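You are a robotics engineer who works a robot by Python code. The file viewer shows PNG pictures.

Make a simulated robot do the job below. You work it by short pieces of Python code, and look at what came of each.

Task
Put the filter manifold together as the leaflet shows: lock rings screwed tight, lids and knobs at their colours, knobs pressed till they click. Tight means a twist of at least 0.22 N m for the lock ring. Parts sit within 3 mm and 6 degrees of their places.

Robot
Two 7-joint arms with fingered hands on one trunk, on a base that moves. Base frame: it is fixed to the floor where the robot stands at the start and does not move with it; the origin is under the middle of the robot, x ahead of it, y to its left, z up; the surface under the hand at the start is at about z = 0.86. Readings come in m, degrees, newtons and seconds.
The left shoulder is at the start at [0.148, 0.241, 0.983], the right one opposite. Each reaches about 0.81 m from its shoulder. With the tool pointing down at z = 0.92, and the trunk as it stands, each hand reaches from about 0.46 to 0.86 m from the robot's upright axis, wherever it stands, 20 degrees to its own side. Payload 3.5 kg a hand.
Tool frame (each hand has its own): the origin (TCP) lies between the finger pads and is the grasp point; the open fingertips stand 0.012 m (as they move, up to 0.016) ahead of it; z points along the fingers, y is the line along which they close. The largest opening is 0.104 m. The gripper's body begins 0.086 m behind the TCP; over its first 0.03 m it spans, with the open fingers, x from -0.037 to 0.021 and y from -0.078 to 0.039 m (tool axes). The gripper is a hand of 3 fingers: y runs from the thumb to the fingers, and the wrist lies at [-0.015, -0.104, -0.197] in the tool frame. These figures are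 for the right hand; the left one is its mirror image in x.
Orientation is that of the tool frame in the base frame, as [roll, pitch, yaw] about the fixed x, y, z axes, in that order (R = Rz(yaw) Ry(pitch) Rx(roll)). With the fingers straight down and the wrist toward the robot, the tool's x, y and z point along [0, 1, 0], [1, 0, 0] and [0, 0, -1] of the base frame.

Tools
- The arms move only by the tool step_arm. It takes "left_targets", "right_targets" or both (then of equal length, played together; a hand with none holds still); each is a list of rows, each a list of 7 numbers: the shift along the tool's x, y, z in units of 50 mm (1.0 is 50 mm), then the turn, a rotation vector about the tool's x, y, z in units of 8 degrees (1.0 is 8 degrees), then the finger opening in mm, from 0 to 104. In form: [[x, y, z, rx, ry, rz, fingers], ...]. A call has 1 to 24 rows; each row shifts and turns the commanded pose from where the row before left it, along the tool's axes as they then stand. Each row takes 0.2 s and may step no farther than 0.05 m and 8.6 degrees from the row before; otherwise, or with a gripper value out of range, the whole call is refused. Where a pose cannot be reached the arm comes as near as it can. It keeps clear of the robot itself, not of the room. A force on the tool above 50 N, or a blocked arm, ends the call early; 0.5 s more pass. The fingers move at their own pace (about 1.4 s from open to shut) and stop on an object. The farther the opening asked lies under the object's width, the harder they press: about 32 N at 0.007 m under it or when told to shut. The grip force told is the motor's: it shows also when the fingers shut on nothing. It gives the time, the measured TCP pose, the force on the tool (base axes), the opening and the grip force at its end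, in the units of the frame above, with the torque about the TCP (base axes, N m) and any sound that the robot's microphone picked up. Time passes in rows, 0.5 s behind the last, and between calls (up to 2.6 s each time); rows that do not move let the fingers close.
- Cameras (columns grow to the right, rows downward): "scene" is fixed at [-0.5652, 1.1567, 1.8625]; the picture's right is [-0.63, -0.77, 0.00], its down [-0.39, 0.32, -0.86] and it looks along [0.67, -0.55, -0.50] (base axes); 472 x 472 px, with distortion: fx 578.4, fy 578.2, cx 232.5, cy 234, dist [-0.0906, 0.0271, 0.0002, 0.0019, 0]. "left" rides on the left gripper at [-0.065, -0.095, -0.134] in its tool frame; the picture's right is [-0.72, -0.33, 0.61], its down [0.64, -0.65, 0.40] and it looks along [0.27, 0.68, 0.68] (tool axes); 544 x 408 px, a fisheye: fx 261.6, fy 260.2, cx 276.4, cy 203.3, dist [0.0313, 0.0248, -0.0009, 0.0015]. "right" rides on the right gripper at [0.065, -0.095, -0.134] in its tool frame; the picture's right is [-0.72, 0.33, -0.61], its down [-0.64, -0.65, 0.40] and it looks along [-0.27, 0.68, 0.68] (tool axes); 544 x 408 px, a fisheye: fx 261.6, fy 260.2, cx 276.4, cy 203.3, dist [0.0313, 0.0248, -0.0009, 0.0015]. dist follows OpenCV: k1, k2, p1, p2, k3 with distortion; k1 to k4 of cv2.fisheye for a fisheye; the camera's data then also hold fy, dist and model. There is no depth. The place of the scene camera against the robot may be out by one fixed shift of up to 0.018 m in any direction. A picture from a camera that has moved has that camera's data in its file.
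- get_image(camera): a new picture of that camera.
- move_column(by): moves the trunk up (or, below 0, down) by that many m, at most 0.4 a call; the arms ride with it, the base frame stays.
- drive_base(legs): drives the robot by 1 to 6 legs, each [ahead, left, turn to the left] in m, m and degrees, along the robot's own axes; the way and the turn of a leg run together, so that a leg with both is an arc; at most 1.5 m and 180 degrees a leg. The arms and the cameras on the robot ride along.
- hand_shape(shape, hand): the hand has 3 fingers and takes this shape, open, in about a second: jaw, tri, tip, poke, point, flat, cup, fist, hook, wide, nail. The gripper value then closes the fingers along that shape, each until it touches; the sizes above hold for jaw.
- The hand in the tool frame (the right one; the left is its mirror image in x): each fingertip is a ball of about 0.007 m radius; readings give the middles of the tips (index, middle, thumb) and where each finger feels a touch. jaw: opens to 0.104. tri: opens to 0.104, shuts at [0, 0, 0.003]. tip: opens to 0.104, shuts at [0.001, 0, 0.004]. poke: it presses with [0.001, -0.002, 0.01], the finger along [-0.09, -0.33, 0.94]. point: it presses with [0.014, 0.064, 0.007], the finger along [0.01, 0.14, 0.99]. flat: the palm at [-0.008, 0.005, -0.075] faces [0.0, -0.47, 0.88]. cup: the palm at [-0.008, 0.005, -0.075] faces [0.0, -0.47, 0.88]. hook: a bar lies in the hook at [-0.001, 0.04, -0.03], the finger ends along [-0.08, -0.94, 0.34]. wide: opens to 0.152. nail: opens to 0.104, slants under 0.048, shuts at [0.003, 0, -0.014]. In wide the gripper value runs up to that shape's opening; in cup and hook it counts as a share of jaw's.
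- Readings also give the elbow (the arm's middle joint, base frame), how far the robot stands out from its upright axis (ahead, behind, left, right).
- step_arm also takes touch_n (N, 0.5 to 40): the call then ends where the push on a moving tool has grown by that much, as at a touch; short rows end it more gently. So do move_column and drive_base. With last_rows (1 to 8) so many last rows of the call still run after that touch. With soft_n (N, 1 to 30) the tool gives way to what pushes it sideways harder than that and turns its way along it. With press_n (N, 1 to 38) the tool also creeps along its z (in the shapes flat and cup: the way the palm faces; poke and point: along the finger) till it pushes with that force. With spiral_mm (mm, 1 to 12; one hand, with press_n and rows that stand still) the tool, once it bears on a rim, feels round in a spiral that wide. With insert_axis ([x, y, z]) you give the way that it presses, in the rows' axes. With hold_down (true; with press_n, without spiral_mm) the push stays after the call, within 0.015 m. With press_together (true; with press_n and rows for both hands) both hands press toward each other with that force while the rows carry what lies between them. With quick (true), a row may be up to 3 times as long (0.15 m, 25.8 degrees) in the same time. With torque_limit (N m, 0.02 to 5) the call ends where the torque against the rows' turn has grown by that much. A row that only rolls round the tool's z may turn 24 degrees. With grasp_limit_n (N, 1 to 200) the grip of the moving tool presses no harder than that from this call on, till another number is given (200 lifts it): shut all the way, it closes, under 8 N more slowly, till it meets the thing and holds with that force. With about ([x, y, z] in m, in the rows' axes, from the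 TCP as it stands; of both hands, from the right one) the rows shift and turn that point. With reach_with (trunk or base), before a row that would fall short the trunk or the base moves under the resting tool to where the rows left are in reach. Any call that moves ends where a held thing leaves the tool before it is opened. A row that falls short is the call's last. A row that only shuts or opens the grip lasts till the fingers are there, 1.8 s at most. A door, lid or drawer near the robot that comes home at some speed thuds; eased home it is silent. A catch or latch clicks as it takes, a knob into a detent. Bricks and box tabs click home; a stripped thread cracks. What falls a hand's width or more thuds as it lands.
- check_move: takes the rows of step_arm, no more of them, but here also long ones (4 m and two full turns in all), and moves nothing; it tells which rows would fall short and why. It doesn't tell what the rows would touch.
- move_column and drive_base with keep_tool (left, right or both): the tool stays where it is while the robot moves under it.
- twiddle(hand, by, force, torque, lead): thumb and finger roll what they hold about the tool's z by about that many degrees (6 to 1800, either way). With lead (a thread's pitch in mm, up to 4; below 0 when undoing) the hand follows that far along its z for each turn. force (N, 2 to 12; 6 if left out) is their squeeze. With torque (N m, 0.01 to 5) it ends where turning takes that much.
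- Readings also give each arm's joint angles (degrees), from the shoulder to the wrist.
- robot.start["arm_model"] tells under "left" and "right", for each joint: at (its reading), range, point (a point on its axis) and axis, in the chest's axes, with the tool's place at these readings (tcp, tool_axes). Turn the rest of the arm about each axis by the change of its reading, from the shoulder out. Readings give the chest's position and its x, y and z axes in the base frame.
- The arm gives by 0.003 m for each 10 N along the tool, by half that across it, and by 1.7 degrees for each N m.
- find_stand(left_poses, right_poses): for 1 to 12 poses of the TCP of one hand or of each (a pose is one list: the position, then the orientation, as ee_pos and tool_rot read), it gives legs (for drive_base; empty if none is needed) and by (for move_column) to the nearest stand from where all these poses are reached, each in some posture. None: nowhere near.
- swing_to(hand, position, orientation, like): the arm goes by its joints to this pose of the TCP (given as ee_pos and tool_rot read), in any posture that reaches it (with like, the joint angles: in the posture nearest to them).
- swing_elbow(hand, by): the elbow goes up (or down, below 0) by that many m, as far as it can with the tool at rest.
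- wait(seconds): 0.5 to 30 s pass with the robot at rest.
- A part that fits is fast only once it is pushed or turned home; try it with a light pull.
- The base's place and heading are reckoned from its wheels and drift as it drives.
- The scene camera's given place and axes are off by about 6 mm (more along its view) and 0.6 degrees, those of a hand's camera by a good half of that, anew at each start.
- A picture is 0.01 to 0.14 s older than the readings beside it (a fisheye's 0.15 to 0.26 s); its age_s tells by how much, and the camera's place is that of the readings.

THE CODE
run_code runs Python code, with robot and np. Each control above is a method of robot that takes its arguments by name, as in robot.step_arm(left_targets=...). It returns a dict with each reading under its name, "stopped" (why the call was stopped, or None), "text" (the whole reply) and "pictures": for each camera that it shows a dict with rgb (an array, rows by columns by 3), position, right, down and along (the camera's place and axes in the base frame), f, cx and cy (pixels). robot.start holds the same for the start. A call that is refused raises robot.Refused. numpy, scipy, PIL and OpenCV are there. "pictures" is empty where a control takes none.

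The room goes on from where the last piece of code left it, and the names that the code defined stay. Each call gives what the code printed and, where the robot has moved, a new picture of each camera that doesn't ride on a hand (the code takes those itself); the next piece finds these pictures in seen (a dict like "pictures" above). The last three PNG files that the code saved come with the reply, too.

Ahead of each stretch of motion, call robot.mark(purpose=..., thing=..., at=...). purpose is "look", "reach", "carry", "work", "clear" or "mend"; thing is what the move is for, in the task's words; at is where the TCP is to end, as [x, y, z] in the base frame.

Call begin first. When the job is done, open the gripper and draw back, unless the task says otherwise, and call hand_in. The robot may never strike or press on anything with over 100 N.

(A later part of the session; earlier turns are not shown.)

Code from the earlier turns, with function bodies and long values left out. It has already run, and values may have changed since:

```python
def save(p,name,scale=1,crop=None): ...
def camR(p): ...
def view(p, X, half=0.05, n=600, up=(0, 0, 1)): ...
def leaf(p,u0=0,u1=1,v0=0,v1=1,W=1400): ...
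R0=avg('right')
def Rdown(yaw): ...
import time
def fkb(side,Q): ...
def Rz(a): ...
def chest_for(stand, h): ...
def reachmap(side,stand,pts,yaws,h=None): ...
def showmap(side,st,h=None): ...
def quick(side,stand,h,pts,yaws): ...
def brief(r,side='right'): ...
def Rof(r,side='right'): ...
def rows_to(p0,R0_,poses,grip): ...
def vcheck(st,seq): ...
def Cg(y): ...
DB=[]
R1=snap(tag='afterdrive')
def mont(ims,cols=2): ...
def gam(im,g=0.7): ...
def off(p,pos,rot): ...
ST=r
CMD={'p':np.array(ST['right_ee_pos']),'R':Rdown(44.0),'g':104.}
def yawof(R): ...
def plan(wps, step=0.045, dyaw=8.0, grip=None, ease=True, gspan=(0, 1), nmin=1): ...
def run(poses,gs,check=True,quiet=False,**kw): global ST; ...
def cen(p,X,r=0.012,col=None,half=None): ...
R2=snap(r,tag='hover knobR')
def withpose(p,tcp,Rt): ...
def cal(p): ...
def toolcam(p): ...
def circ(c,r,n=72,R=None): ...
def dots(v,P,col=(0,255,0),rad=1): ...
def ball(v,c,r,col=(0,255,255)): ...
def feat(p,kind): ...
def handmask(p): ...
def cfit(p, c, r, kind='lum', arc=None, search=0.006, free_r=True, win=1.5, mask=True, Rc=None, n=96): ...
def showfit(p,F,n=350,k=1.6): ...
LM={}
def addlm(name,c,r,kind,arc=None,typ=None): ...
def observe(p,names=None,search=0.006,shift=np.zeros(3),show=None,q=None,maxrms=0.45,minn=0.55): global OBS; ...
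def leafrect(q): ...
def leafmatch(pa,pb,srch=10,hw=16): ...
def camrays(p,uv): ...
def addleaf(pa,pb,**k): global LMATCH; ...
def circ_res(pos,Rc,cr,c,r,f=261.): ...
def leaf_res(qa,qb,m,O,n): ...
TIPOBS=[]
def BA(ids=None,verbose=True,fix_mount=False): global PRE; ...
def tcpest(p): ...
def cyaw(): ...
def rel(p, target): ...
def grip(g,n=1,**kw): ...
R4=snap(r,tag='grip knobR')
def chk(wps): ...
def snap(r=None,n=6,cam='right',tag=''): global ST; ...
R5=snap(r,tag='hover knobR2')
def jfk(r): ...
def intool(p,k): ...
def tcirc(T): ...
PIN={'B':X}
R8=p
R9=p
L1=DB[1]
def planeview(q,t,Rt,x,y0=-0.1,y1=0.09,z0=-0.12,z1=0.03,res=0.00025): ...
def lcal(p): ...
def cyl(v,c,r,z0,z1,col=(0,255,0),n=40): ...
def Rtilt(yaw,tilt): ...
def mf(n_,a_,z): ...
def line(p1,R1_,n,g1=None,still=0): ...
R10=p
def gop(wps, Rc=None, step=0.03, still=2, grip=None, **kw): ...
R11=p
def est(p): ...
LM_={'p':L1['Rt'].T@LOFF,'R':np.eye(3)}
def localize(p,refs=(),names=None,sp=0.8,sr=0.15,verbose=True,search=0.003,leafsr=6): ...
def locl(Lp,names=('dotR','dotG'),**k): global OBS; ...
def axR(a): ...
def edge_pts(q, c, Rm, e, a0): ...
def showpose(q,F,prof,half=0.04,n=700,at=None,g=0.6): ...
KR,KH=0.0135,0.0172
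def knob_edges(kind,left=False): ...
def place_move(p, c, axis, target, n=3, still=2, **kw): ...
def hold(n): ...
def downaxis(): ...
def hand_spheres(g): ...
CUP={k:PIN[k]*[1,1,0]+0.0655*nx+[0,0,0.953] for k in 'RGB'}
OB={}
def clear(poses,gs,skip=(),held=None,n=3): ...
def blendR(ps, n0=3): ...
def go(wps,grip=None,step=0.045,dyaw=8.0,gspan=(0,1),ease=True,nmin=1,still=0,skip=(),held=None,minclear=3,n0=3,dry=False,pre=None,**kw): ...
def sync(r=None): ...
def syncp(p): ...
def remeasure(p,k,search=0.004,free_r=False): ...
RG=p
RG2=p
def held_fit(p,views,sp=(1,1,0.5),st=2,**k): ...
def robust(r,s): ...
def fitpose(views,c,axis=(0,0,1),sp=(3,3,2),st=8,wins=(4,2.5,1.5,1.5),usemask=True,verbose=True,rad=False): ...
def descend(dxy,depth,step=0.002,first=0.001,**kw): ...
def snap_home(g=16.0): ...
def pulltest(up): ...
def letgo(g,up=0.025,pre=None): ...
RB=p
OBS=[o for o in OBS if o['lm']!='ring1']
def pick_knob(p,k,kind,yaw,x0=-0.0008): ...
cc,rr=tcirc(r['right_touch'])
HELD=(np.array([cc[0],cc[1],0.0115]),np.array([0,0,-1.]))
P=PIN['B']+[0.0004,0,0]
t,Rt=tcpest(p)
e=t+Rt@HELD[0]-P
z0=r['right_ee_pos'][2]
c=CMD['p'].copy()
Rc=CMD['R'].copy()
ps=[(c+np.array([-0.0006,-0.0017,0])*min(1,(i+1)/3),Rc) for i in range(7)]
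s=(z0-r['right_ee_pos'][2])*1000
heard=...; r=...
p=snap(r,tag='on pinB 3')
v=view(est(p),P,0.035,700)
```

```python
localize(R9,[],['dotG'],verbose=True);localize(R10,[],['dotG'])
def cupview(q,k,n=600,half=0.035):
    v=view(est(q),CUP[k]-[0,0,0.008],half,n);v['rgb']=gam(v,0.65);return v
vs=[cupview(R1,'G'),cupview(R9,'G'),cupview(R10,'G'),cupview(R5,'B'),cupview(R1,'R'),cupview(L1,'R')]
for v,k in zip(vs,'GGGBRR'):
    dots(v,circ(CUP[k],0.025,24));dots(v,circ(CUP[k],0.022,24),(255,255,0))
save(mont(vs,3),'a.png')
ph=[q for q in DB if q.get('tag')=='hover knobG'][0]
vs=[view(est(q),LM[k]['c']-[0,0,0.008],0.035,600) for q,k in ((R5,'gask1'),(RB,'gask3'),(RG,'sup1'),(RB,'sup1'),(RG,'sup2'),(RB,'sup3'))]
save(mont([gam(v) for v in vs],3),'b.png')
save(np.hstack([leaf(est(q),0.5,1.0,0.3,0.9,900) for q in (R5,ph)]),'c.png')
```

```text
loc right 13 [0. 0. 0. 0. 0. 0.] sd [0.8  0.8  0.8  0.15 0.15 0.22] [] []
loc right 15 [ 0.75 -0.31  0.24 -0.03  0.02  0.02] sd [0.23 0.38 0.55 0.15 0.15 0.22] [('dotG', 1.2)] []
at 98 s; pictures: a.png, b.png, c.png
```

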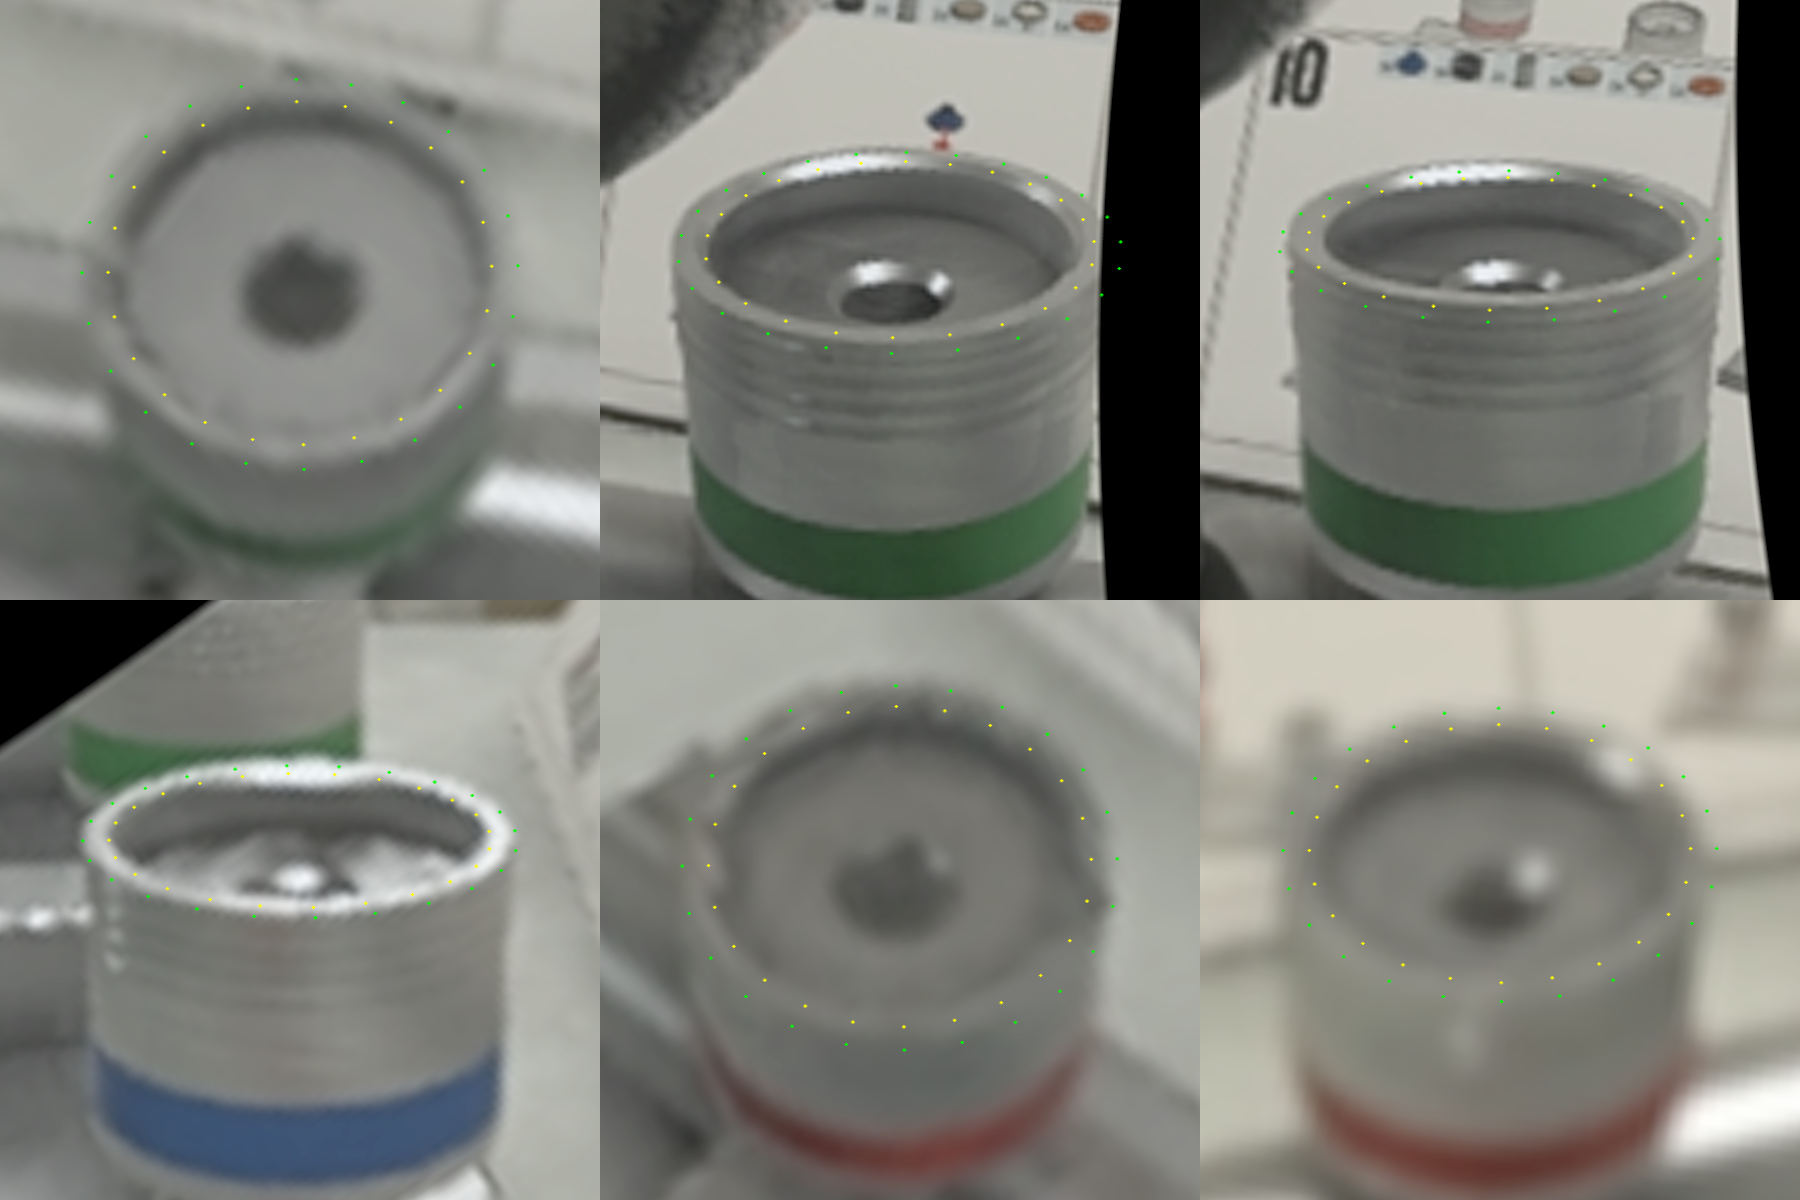

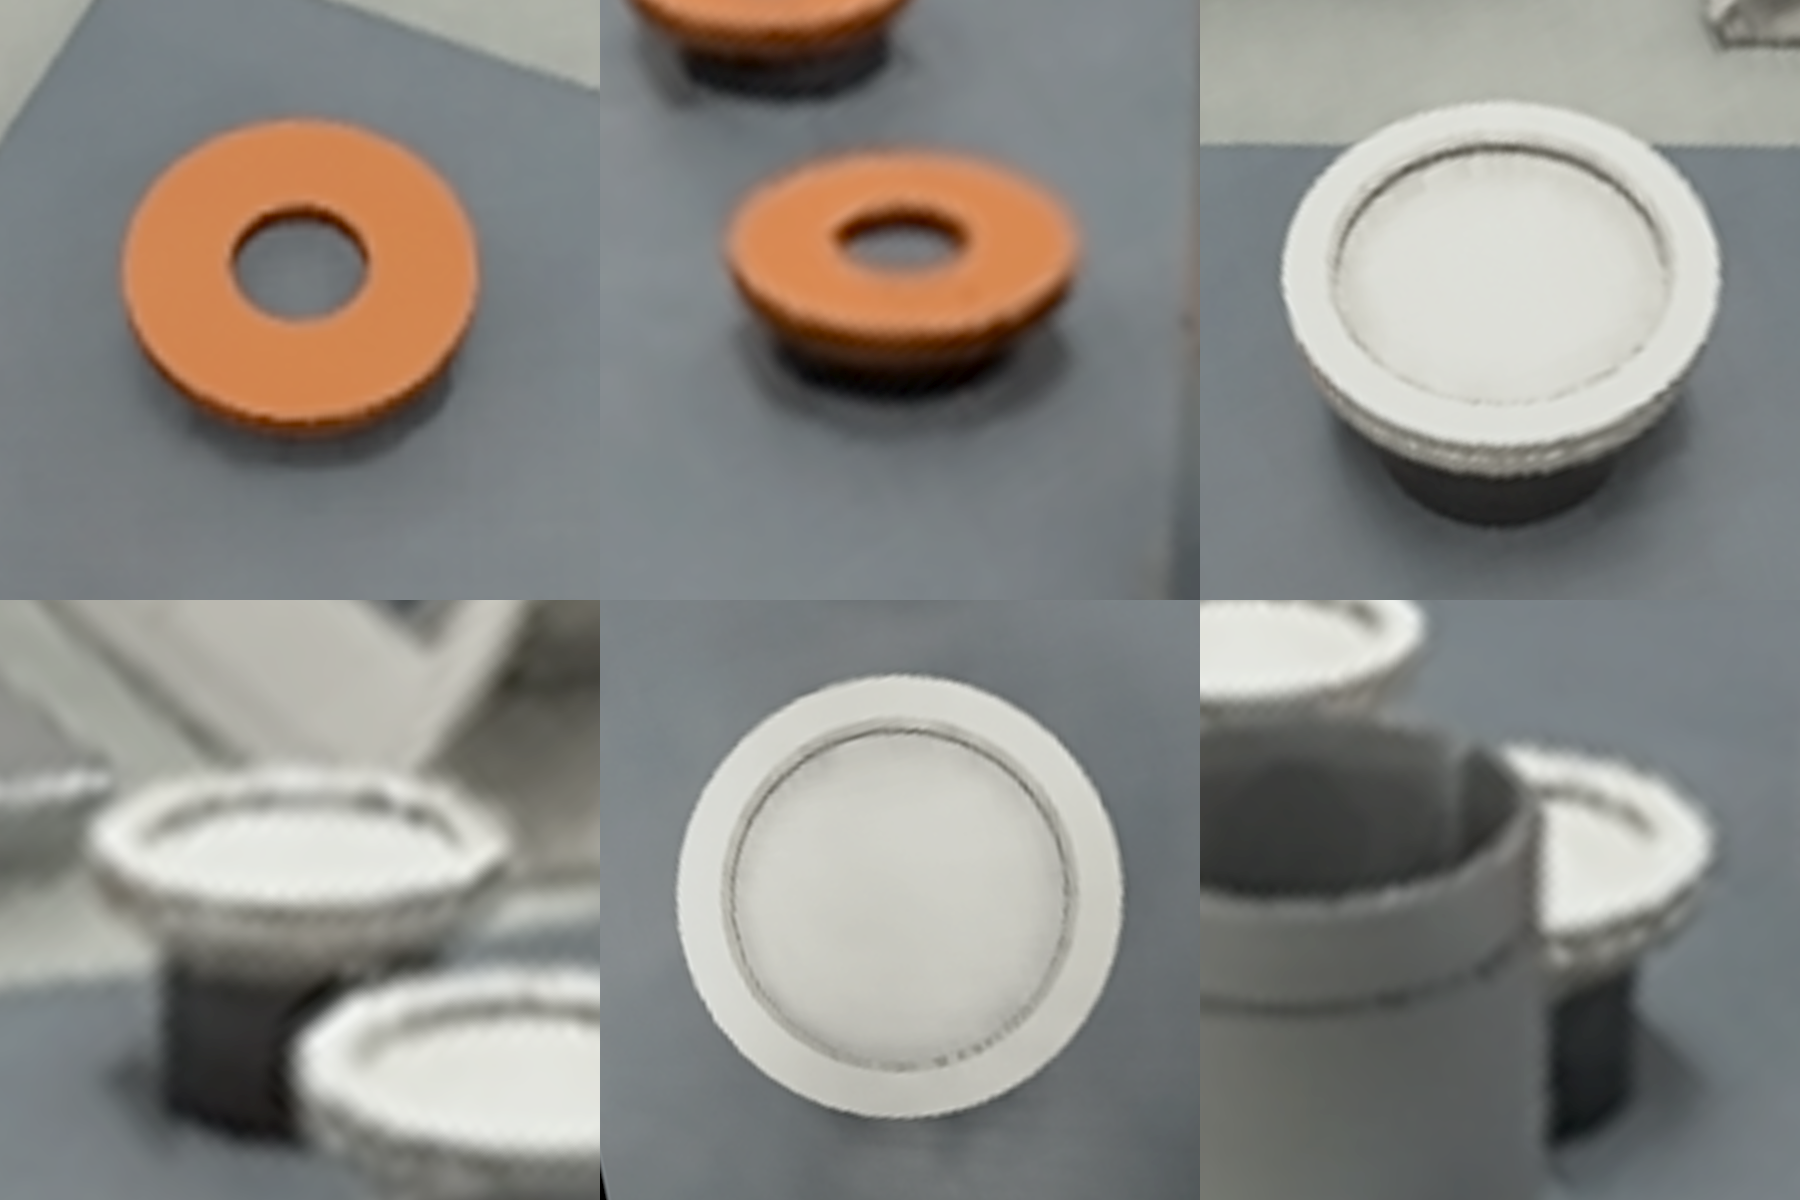

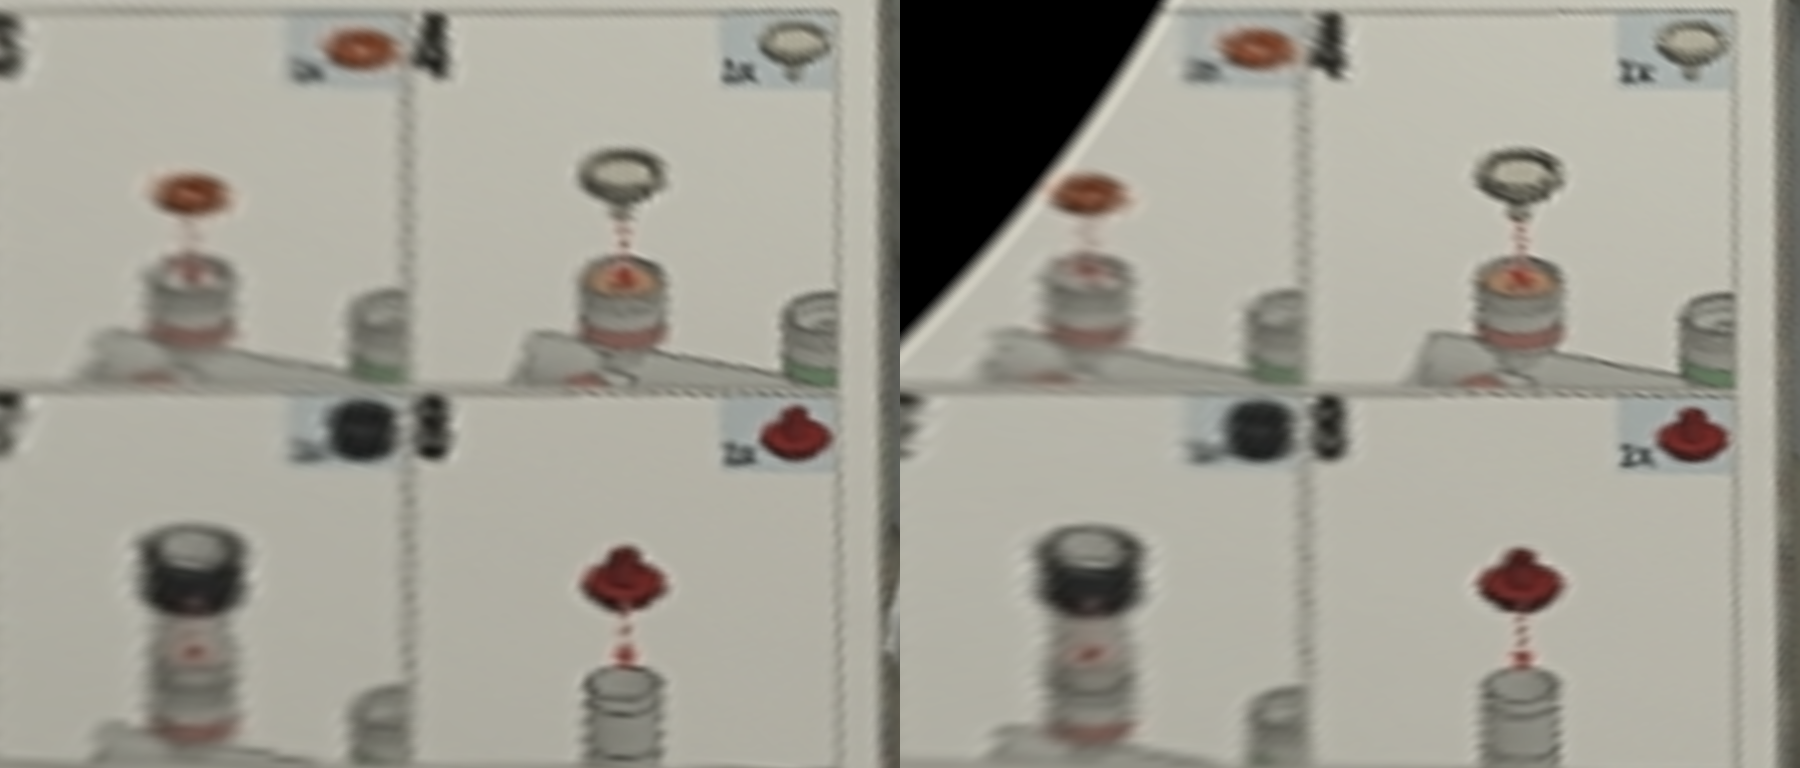

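```python
_feat=feat
def feat(p,kind):
    return -_feat(p,kind[1:]) if kind[0]=='-' else _feat(p,kind)
TIPOBS=[(d,t-[0,0,0.0015]) for d,t in TIPOBS]
COL=dict(R='red',G='green',B='blue')
def byTag(t): return [q for q in DB if q.get('tag')==t][-1]
# band heights from the side view
q=est(R10)
for z in (0.926,0.928,0.930,0.932,0.934):
    F=cfit(q,np.r_[CUP['G'][:2],z],0.0245,'-green',(0,70),0.002,free_r=False,mask=False);print(z,F and ((F['c']-CUP['G'])[:2]*1000,round(F['rms'],2)))
for z in (0.918,0.920,0.922,0.924):
    F=cfit(q,np.r_[CUP['G'][:2],z],0.0245,'green',(0,70),0.002,free_r=False,mask=False);print(z,F and ((F['c']-CUP['G'])[:2]*1000,round(F['rms'],2)))
```

```text
0.926 (array([2.7405, 0.8397]), 0.77)
0.928 (array([1.0142, 3.1092]), 0.85)
0.93 (array([4.29  , 2.0519]), 0.27)
0.932 (array([1.5126, 0.4432]), 0.19)
0.934 (array([-1.1192, -1.2747]), 0.3)
0.918 (array([0.9195, 2.7935]), 0.71)
0.92 (array([4.2328, 1.864 ]), 0.32)
0.922 (array([1.8369, 0.4194]), 0.18)
0.924 (array([-0.4708, -1.064 ]), 0.21)
at 98 s; pictures: none, as the robot has not moved
```

```python
for k in 'RGB':
    addlm('btop'+k,np.r_[CUP[k][:2],0.9332],0.0245,'-'+COL[k],(0,72));addlm('bbot'+k,np.r_[CUP[k][:2],0.9233],0.0245,COL[k],(0,72))
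    CUP[k][2]=0.9555
    addlm('kset'+k,np.r_[PIN[k][:2],0.9160],0.0137,COL[k],(180,95))
BANDS=[a+k for k in 'RGB' for a in ('btop','bbot')]
pics=[R0,R1,R5,byTag('hover knobG'),R8,R11,R10,byTag('hover pinG'),byTag('hover pinB'),byTag('above pinB'),byTag('above pinR')]
for q in pics:
    print('---',q['id'],q.get('tag'));observe(q,BANDS+(['ksetR','ksetG'] if q['id']>=39 else []),search=0.002,q=est(q),show='x.png',maxrms=0.35,minn=0.5)
for a,b in [(R11,byTag('hover pinG')),(R5,byTag('hover pinB')),(R2,byTag('hover pinB')),(R5,byTag('above pinB')),(R1,byTag('above pinR')),(R5,byTag('hover knobG')),(R5,RB),(R1,R10)]: print(addleaf(a,b,srch=6),end=' ')
ids=sorted({q['id'] for q in pics}|{R2['id'],R4['id'],RB['id'],RG['id'],RG2['id']})
t0=time.time()
for i in range(2): BA(ids,verbose=False)
BA(ids);print(time.time()-t0)
for k in LM:
    if k[:4] in('btop','bbot','kset'): print(k,LM[k]['c'],(LM[k]['c']-(PIN if k[0]=='k' else CUP)[k[-1]])[:2]*1000)
```

```text
--- 3 None
btopB [0.5641 0.3097 0.9332] r 22.53 rms 0.10 n 0.92 
bbotB [0.5658 0.313  0.9233] r 25.80 rms 0.08 n 1.00 
--- 0 afterdrive
btopR [0.4884 0.5487 0.9332] r 21.93 rms 0.09 n 0.89 
bbotR [0.4905 0.5519 0.9233] r 26.32 rms 0.12 n 1.00 
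btopG [0.525  0.4305 0.9332] r 21.52 rms 0.15 n 0.95 
bbotG [0.5286 0.4319 0.9233] r 26.32 rms 0.16 n 0.95 
btopB [0.562  0.3133 0.9332] r 20.86 rms 0.11 n 0.66 
bbotB [0.5658 0.3121 0.9233] r 26.05 rms 0.11 n 0.74 
--- 6 hover knobR2
btopG [0.5267 0.4314 0.9332] r 25.80 rms 0.22 n 0.82 
bbotG [0.5232 0.4264 0.9233] r 17.73 rms 0.45 n 0.42 BAD
btopB [0.5662 0.309  0.9332] r 23.11 rms 0.14 n 1.00 
bbotB [0.5661 0.3104 0.9233] r 23.82 rms 0.12 n 1.00 
--- 25 hover knobG
btopB [0.5666 0.31   0.9332] r 23.69 rms 0.09 n 1.00 
bbotB [0.5665 0.3104 0.9233] r 23.72 rms 0.10 n 1.00 
--- 9 hover pinR
btopR [0.4885 0.5467 0.9332] r 20.87 rms 0.09 n 0.42 BAD
bbotR [0.489  0.5503 0.9233] r 24.39 rms 0.10 n 0.71 
--- 19 hover pinR 2
btopR [0.4882 0.5441 0.9332] r 18.63 rms 0.08 n 0.39 BAD
bbotR [0.4881 0.5495 0.9233] r 23.79 rms 0.09 n 0.53 
--- 15 regrip approach
btopG [0.5268 0.431  0.9332] r 24.14 rms 0.25 n 0.92 
bbotG [0.5273 0.4312 0.9233] r 24.33 rms 0.19 n 1.00 
--- 31 hover pinG
btopG [0.5267 0.4264 0.9332] r 19.82 rms 0.15 n 0.39 BAD
bbotG [0.527  0.4303 0.9233] r 23.35 rms 0.10 n 0.39 BAD
--- 39 hover pinB
btopR [0.4898 0.5481 0.9332] r 24.50 rms 0.06 n 0.71 
bbotR [0.49   0.5482 0.9233] r 24.11 rms 0.07 n 0.76 
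ksetR [0.4277 0.5348 0.916 ] r 12.89 rms 0.19 n 1.00 
ksetG [0.4659 0.4141 0.916 ] r 13.34 rms 0.18 n 1.00 
--- 40 above pinB
btopR [0.4897 0.5452 0.9332] r 22.79 rms 0.08 n 0.87 
bbotR [0.4898 0.5469 0.9233] r 23.73 rms 0.05 n 0.82 
bbotB [0.5652 0.3093 0.9233] r 22.06 rms 0.06 n 0.37 BAD
ksetR [0.4278 0.5343 0.916 ] r 12.92 rms 0.19 n 1.00 
ksetG [0.4661 0.414  0.916 ] r 13.38 rms 0.17 n 1.00 
--- 21 above pinR
btopR [0.4881 0.5459 0.9332] r 20.26 rms 0.10 n 0.39 BAD
bbotR [0.4884 0.5501 0.9233] r 24.25 rms 0.09 n 0.39 BAD
0 12 12 10 12 34 25 3 mount [-3.54 -2.03  0.71  0.    0.17  0.18] sd [0.34 0.42 0.71 0.04 0.05 0.06] pre [-1.9   0.23  0.23] cost 304.5 2189
0 afterdrive [ 1.   -0.7  -0.57 -0.06  0.04 -0.01]
2 hover knobR [ 0.55  1.23  0.09 -0.04  0.01  0.03]
3 None [-0.    0.    1.34 -0.01 -0.02  0.  ]
5 grip knobR [-0.12  0.33 -0.96  0.07  0.05 -0.05]
6 hover knobR2 [-0.71  0.07  0.04 -0.   -0.12 -0.57]
9 hover pinR [-1.1  -0.17 -0.07 -0.08  0.02  0.04]
15 regrip approach [ 0.45  0.08 -0.84  0.01 -0.02  0.03]
19 hover pinR 2 [-0.23 -0.61  0.04 -0.04 -0.01  0.15]
21 above pinR [ 0.05  0.72 -0.03  0.05  0.05 -0.08]
25 hover knobG [-0.84 -0.92  0.47  0.05 -0.05  0.01]
27 lost knobG [-0.05 -0.34  0.41  0.01  0.01 -0.03]
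28 hover knobG2 [-0.71 -0.26  0.07 -0.    0.01 -0.01]
31 hover pinG [ 0.61  0.57  0.1   0.07  0.01 -0.17]
36 hover knobB [ 0.7  -0.15  0.54  0.06  0.07  0.01]
39 hover pinB [-0.12  0.61 -0.32  0.   -0.01  0.11]
40 above pinB [ 0.39 -0.29 -0.19 -0.03 -0.02  0.15]
bbot [922.71  24.28   0.46] sd [0.75 0.15 0.1 ]
btop [931.4   23.99  -0.34] sd [0.75 0.15 0.11]
dot [875.62  10.85  -0.15] sd [0.78 0.08 0.08]
gask [880.57  20.03  -0.17] sd [0.78 0.13 0.1 ]
knob [882.64  13.8   -0.16] sd [0.78 0.11 0.07]
kset [916.47  13.09   0.17] sd [2.03 0.29 0.21]
ring [894.34  21.98  -0.1 ] sd [0.78 0.13 0.09]
sup [899.34  24.2    0.14] sd [0.76 0.06 0.06]
bad [(9, 'dotR', 0.37), (31, 'dotG', 0.36), (40, 'dotB', 0.4), (15, 'dotG', 0.45)]
leaf [(0, 2, 13, 0.02), (3, 0, 19, 0.02), (3, 2, 31, 0.02), (2, 5, 13, 0.02), (3, 5, 12, 0.02), (2, 6, 28, 0.04), (0, 6, 19, 0.04), (0, 9, 10, 0.03), (0, 19, 18, 0.03), (9, 19, 8, 0.02), (6, 39, 12, 0.06), (2, 39, 12, 0.03), (6, 40, 10, 0.03), (0, 21, 12, 0.03), (6, 25, 34, 0.03), (6, 36, 25, 0.05), (0, 15, 3, 0.03)]
33.26115703582764
btopR [0.4893 0.5502 0.9314] [-0.576  -0.0106]
bbotR [0.4893 0.5507 0.9227] [-0.5551  0.4437]
ksetR [0.4271 0.5321 0.9165] [-0.3557  1.8442]
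btopG [0.5273 0.4315 0.9314] [ 0.1575 -0.3966]
bbotG [0.5272 0.4312 0.9227] [ 0.0408 -0.7049]
ksetG [0.4655 0.4128 0.9165] [0.7723 0.8746]
btopB [0.5652 0.3118 0.9314] [-0.4423 -1.4065]
bbotB [0.5653 0.3124 0.9227] [-0.4197 -0.7946]
ksetB [0.5033 0.2933 0.9165] [0. 0.]
at 98 s; pictures: x.png
```

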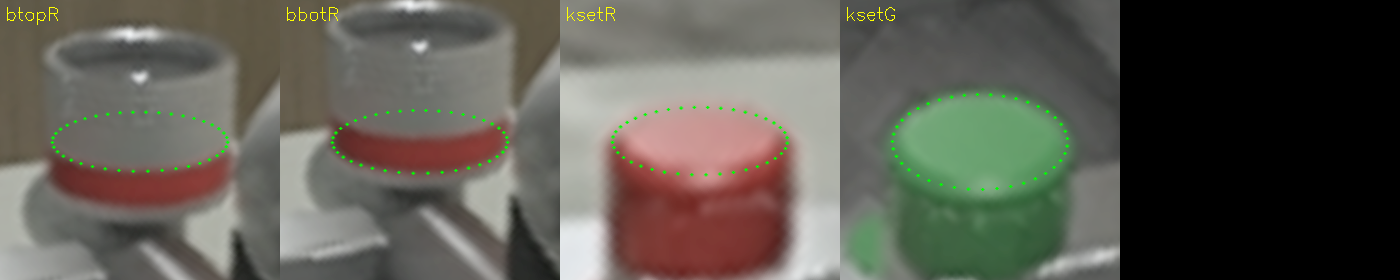

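```python
for k in 'RGB':
    CUP[k]=np.r_[(LM['btop'+k]['c'][:2]+LM['bbot'+k]['c'][:2])/2,0.955];OB['cup'+k][:2]=CUP[k][:2];LM['kset'+k]['alive']=False
OBS=[o for o in OBS if o['lm'][:4]!='kset']
for i in range(2): localize(L1,[R1,R11],['dotR','dotG','btopR','bbotR','btopG','bbotG'],sp=3,sr=0.3,search=0.002)
OBS=[o for o in OBS if DB[o['id']]['cam']=='right']
LM_['p']=L1['Rt'].T@(L1['fix'][0]-L1['position']);LM_['R']=L1['Rt'].T@L1['fix'][1]@camR(L1).T@L1['Rt']
# gasket sizes
for q,k in ((R5,'gask1'),(R5,'gask2'),(RB,'gask3'),(byTag('hover knobG'),'gask1')):
    c=LM[k]['c'];out=[]
    for r_,h,kind,arc in ((0.02,0,'orange',(180,95)),(0.02,0,'orange',(0,70)),(0.0077,0,'-orange',(0,180))):
        F=cfit(est(q),c,r_,kind,arc,0.0,mask=False);out.append(F and (((F['c']-c)[:2]*1000).round(2),round(F['r']*1000,2)))
    print(k,out)
print(ST['right_mean force'])
robot.mark(purpose='clear',thing='blue knob',at=[0.502,0.291,0.94])
r=letgo(40);sync()
k=LM['gask1']['c']
robot.mark(purpose='reach',thing='gasket',at=[k[0],k[1],0.883])
r=go([(0.508,0.265,0.965,95),(0.54,0.17,0.962,68),(k[0],k[1],0.94,62),(k[0],k[1],0.917,62)],grip=56,still=2,gspan=(0.2,0.7))
p=snap(r,tag='hover gask1');localize(p,[R5,R2]);save(p,'r.png',2);print(intool(p,'gask1'));F=remeasure(p,'gask1')
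```

```text
loc left 1 [ 0.09 -1.28  0.29  0.03  0.05  0.07] sd [0.65 1.11 0.99 0.08 0.1  0.08] [('dotR', 0.2), ('dotG', 0.3), ('btopR', 0.4), ('bbotR', 0.3), ('btopG', 0.6), ('bbotG', 0.5)] [(38, 0.1), (15, 0.3)]
loc left 1 [ 0.08 -1.29  0.27  0.03  0.05  0.07] sd [0.65 1.11 0.99 0.08 0.1  0.08] [('dotR', 0.2), ('dotG', 0.3), ('btopR', 0.4), ('bbotR', 0.3), ('btopG', 0.6), ('bbotG', 0.5)] [(38, 0.1), (15, 0.3)]
gask1 [(array([ 0.04, -0.02]), np.float64(19.91)), (array([ 0.23, -0.4 ]), np.float64(20.01)), (array([ 0.15, -0.28]), np.float64(7.64))]
gask2 [(array([ 0.06, -0.04]), np.float64(19.97)), (array([ 0.38, -0.21]), np.float64(19.82)), (array([ 0.15, -0.09]), np.float64(7.76))]
gask3 [(array([0.02, 0.15]), np.float64(19.68)), (array([ 0.05, -1.27]), np.float64(19.81)), (array([ 0.05, -0.91]), np.float64(7.1))]
gask1 [(array([ 0.06, -0.09]), np.float64(19.95)), (array([ 0.21, -0.06]), np.float64(20.14)), (array([ 0.31, -0.23]), np.float64(7.69))]
[0.4, 0.86, -6.09]
stopped: None | t 101.0 | pos [0.5039, 0.2916, 0.9417] rot [179.9, 0.1, -169.7] F [-0.7, 0.1, -0.1] M [0.0, 0.02, 0.0] w 0.0392 gf 0.0
   meas-cmd mm [1.6 1.  0.1] {}
rows 7 clearance {'pinB': (18.7, 0, 0), 'cupB': (18.5, 1, 5)}
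stopped: None | t 103.0 | pos [0.5491, 0.1341, 0.915] rot [179.9, 0.0, 151.7] F [-0.2, 0.4, 0.3] M [0.03, -0.01, 0.0] w 0.0541 gf 0.0
   meas-cmd mm [-0.5 -2.4 -2. ] {'right_mean force': [0.46, 0.23, -0.08]}
loc right 44 [ 0.32  2.31  0.47 -0.12  0.05  0.1 ] sd [0.08 0.06 0.08 0.02 0.02 0.02] [('gask1', 0.2), ('gask2', 0.2), ('sup2', 0.5), ('sup3', 0.4), ('ring2', 0.4), ('btopG', 0.6), ('bbotG', 0.7), ('btopB', 0.5), ('bbotB', 0.8)] [(54, 0.2), (13, 0.2)]
[-0.0001  0.0002  0.0349]
gask1 shift mm [-0.1 -0.1  0. ] rms 0.07 n 0.72 r 19.91
at 103 s; pictures: scene, r.png
```

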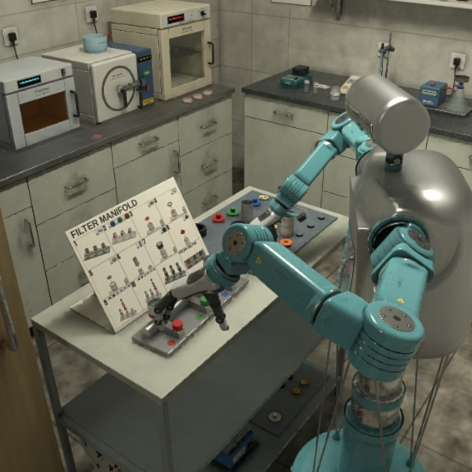

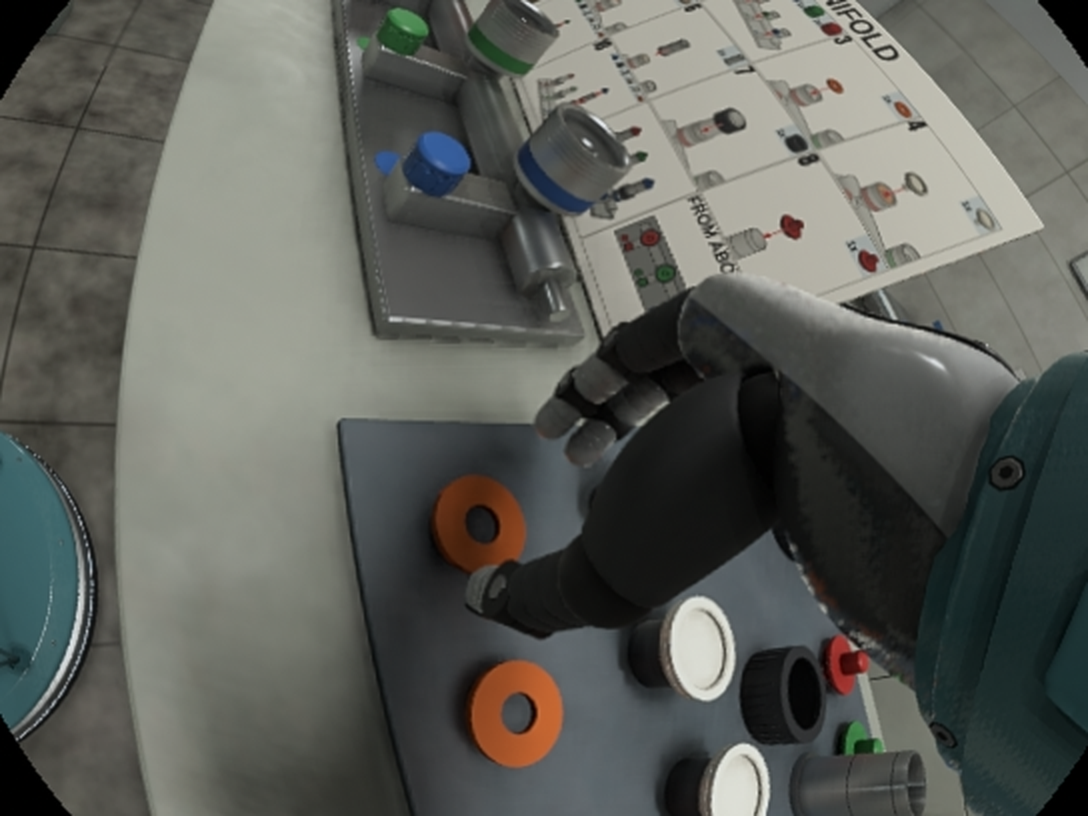

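```python
RGa=p
GR,GH,Gr=0.0199,0.0037,0.0077
def down_to(p,k,z,yaw,x0=-0.001,xy=None,refs=None,step=0.015,names=None):
    if xy is None:
        F=remeasure(p,k);assert F and F['rms']<0.4;xy=F['c'][:2]
    syncp(p);tg=np.r_[xy,z]-Rdown(yaw)@[x0,0,0]
    r=go([(*tg,yaw)],step=step,skip=[k],still=2,n0=2)
    p=snap(r,tag='at '+k);localize(p,refs or [],names)
    t,Rt=tcpest(p);print('part in tool (mm)',((np.r_[xy,z]-t)@Rt*1000).round(1));return p,(np.r_[xy,z]-t)@Rt
def gask_edges(left=False):
    if left: return [('c',GR,0,180,90,'orange'),('c',GR,-GH,0,80,'orange')]
    return [('c',GR,0,210,65,'orange'),('c',GR,-GH,-40,45,'orange'),('c',Gr,0,-30,60,'-orange'),('c',Gr,-GH,190,50,'-orange')]
GPROF=[(GR,0),(GR,-GH),(Gr,0)]
p,e=down_to(p,'gask1',0.8828,62,refs=[RGa,R5])
F=fitpose([(est(p),gask_edges(),0.4)],LM['gask1']['c'],sp=(2,2,0.3),st=1,usemask=False);ims=[showpose(est(p),F,GPROF)]
if abs(e[0]+0.001)<0.002 and abs(e[1])<0.003 and abs(e[2])<0.0015 and np.linalg.norm(F['c']-LM['gask1']['c'])<0.002:
    r=run(hold(5)[0],[46.,40.,36.,32.,32.],check=False);print(r['right_fingertips'])
    p=snap(r,tag='grip gask1');LM['gask1']['alive']=False;localize(p,[RGa,R5])
    F=fitpose([(est(p),gask_edges(),0.4)],LM['gask1']['c'],sp=(3,3,1.5),st=6,usemask=False);ims.append(showpose(est(p),F,GPROF))
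    t,Rt=tcpest(p);print((F['c']-t)@Rt, tcirc(r['right_touch']))
save(mont(ims),'a.png')
```

```text
gask1 shift mm [-0.1 -0.1  0. ] rms 0.07 n 0.72 r 19.91
rows 4 clearance {}
stopped: None | t 104.2 | pos [0.5479, 0.1354, 0.8815] rot [-180.0, 0.0, 151.7] F [0.2, 0.6, -0.2] M [0.0, 0.0, 0.02] w 0.0541 gf 0.1
   meas-cmd mm [-0.7 -1.5 -1.3] {'right_mean force': [0.15, -0.16, -0.11]}
loc right 45 [ 0.32  0.14  0.61 -0.06  0.03  0.19] sd [0.09 0.06 0.07 0.01 0.02 0.02] [('gask2', 0.2), ('sup2', 0.5), ('sup3', 0.4), ('ring2', 0.5), ('bbotG', 0.4), ('btopB', 0.4), ('bbotB', 0.6)] [(51, 0.1), (52, 0.2)]
part in tool (mm) [-0.7  1.4 -0.7]
fit c [0.5495 0.1362 0.8806] axis [-0.0031 -0.0125  0.9999] tilt 0.7 dr 0.00 sd [0.22 0.18 0.29 0.66 0.51] [(21, 0.1), (15, 0.26), (20, 0.09), (6, 0.36)]
stopped: None | t 106.3 | pos [0.5479, 0.1355, 0.8816] rot [-180.0, 0.0, 151.7] F [0.1, 1.0, -0.6] M [-0.01, -0.01, -0.01] w 0.0329 gf 9.9
   meas-cmd mm [-0.7 -1.4 -1.2] {'right_mean force': [-0.03, -0.03, 0.24], 'right_touch': [[0.0037, 0.019, 0.0041], [-0.0102, 0.0205, 0.0041], [-0.0002, -0.0175, 0.0031]]}
[[0.0056, 0.0245, 0.004], [-0.0104, 0.0263, 0.004], [0.0001, -0.023, 0.0022]]
loc right 46 [ 0.06 -0.15  0.35 -0.06  0.01  0.17] sd [0.09 0.06 0.07 0.01 0.02 0.02] [('gask2', 0.2), ('sup2', 0.4), ('sup3', 0.3), ('ring2', 0.5), ('bbotG', 0.4), ('btopB', 0.5), ('bbotB', 0.6)] [(51, 0.1), (52, 0.2)]
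fit c [0.5531 0.1358 0.8807] axis [-0.0084  0.0092  0.9999] tilt 0.7 dr 0.00 sd [0.73 0.51 1.03 1.2  0.86] [(13, 0.22), (15, 0.18), (20, 0.11), (13, 0.33)]
[-0.0043  0.0028  0.0012] (array([-0.0052,  0.0015]), np.float64(0.019646893580602915))
at 106 s; pictures: scene, a.png
```

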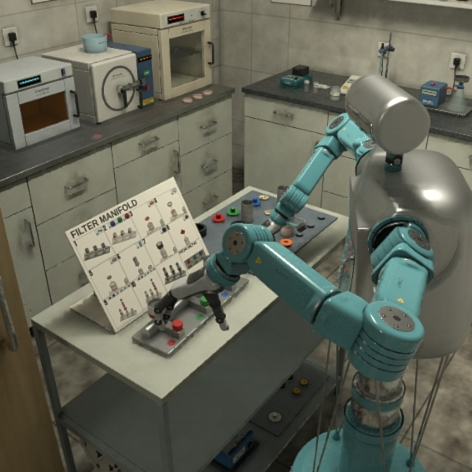

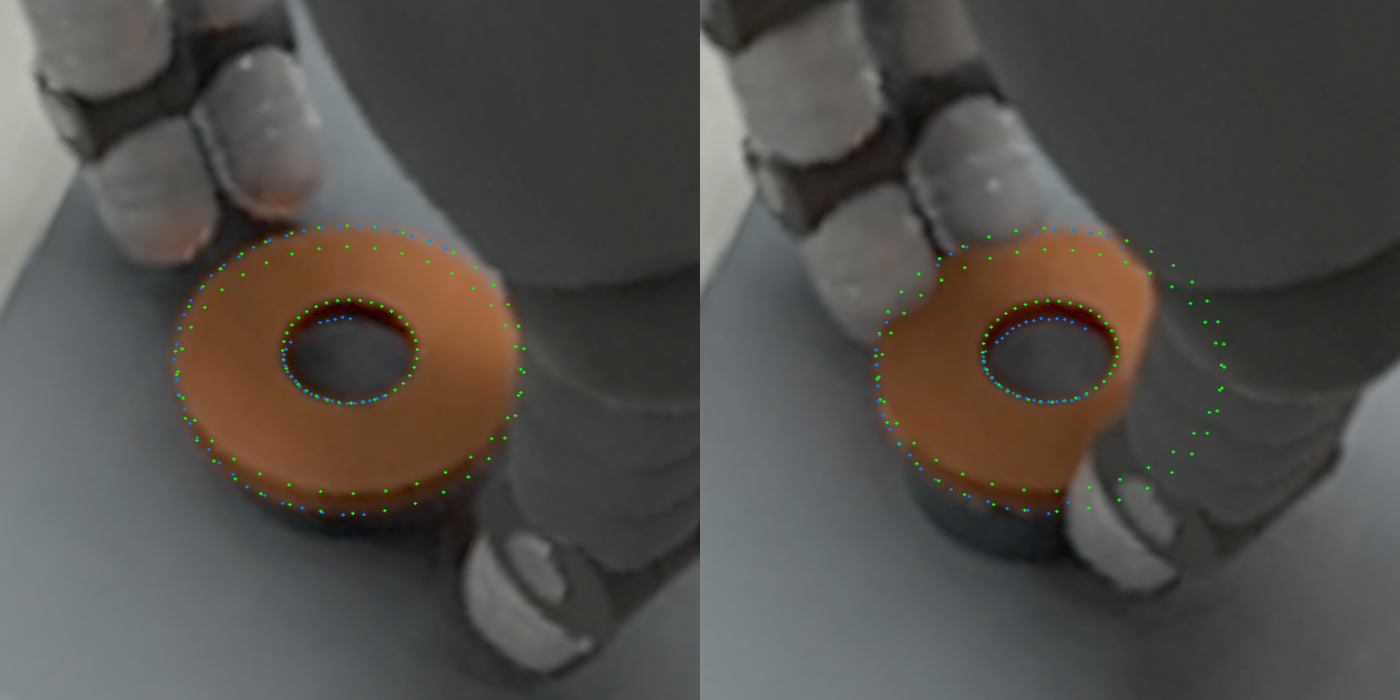

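```python
OB.pop('gask1');t,Rt=tcpest(p);HELD=((F['c']-t)@Rt,np.array([0,0,-1.]));syncp(p)
C=CUP['R'];tg=C-Rdown(62)@HELD[0]+[0,0,0.032];print(tg)
robot.mark(purpose='carry',thing='gasket',at=[tg[0],tg[1],0.967])
hg=np.array([[-0.004+0.017*np.cos(a),0.002+0.017*np.sin(a),0.003,0.004] for a in np.arange(8)*np.pi/4])
c=CMD['p']
r=go([(c[0],c[1]+0.002,0.92,62),(0.545,0.21,0.995,62),(0.51,0.42,1.02,62),(tg[0]+0.002,tg[1]-0.01,1.015,62),(*tg,62)],still=2,held=hg)
p=snap(r,tag='hover cupR');localize(p,[R11,R1]);save(p,'r.png',2);Lp=snap(cam='left',n=10);locl(Lp,['dotG','btopG','bbotG','btopR','bbotR'])
print(tcirc(r['right_touch']),r['right_fingertips'])
F=held_fit(p,[(est(p),gask_edges(),0.4)],sp=(2,2,0.7),st=6,usemask=False)
t,Rt=tcpest(p);print((F['c']-t)@Rt)
vs=[showpose(est(q),F,GPROF,0.05,at=F['c']-[0,0,0.015]) for q in (p,Lp)]
for v in vs: dots(v,circ(C,0.0243,36),(255,255,0))
save(mont(vs),'a.png')
```

```text
[0.4842 0.5499 0.9882]
rows 13 clearance {}
stopped: None | t 109.8 | pos [0.4803, 0.5484, 0.9871] rot [-179.9, 0.1, 152.2] F [0.5, 0.0, 0.2] M [0.06, 0.0, 0.02] w 0.0335 gf 8.5
   meas-cmd mm [-3.9 -1.5 -1.1] {'right_mean force': [0.4, 0.23, -0.09], 'right_touch': [[0.0042, 0.0193, 0.0034], [-0.0111, 0.0205, 0.0043], [-0.0014, -0.0164, 0.003]]}
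loc right 47 [0.12 0.31 0.61 0.19 0.17 0.11] sd [0.1  0.15 0.18 0.09 0.05 0.04] [('dotR', 0.5), ('dotG', 1.0), ('btopR', 0.9), ('bbotR', 1.1), ('btopG', 1.0), ('bbotG', 1.1)] [(18, 0.2)]
loc left 48 [-0.46  0.5   0.23  0.01 -0.    0.01] sd [0.54 0.73 0.66 0.06 0.06 0.06] [('dotG', 0.5), ('btopG', 0.7), ('bbotG', 0.5), ('btopR', 0.5), ('bbotR', 0.3)] [(15, 0.1)]
(array([-0.0048,  0.0024]), np.float64(0.019133990510267797)) [[0.0056, 0.0245, 0.004], [-0.0104, 0.0263, 0.004], [0.0003, -0.0234, 0.0029]]
fit c [0.4852 0.5478 0.9861] axis [-0.0119  0.0347  0.9993] tilt 2.1 dr 0.00 sd [0.45 0.33 0.63 1.11 0.8 ] [(18, 0.27), (14, 0.11), (20, 0.1), (4, 0.59)]
[-0.0047  0.0014  0.0016]
at 110 s; pictures: scene, r.png, a.png
```

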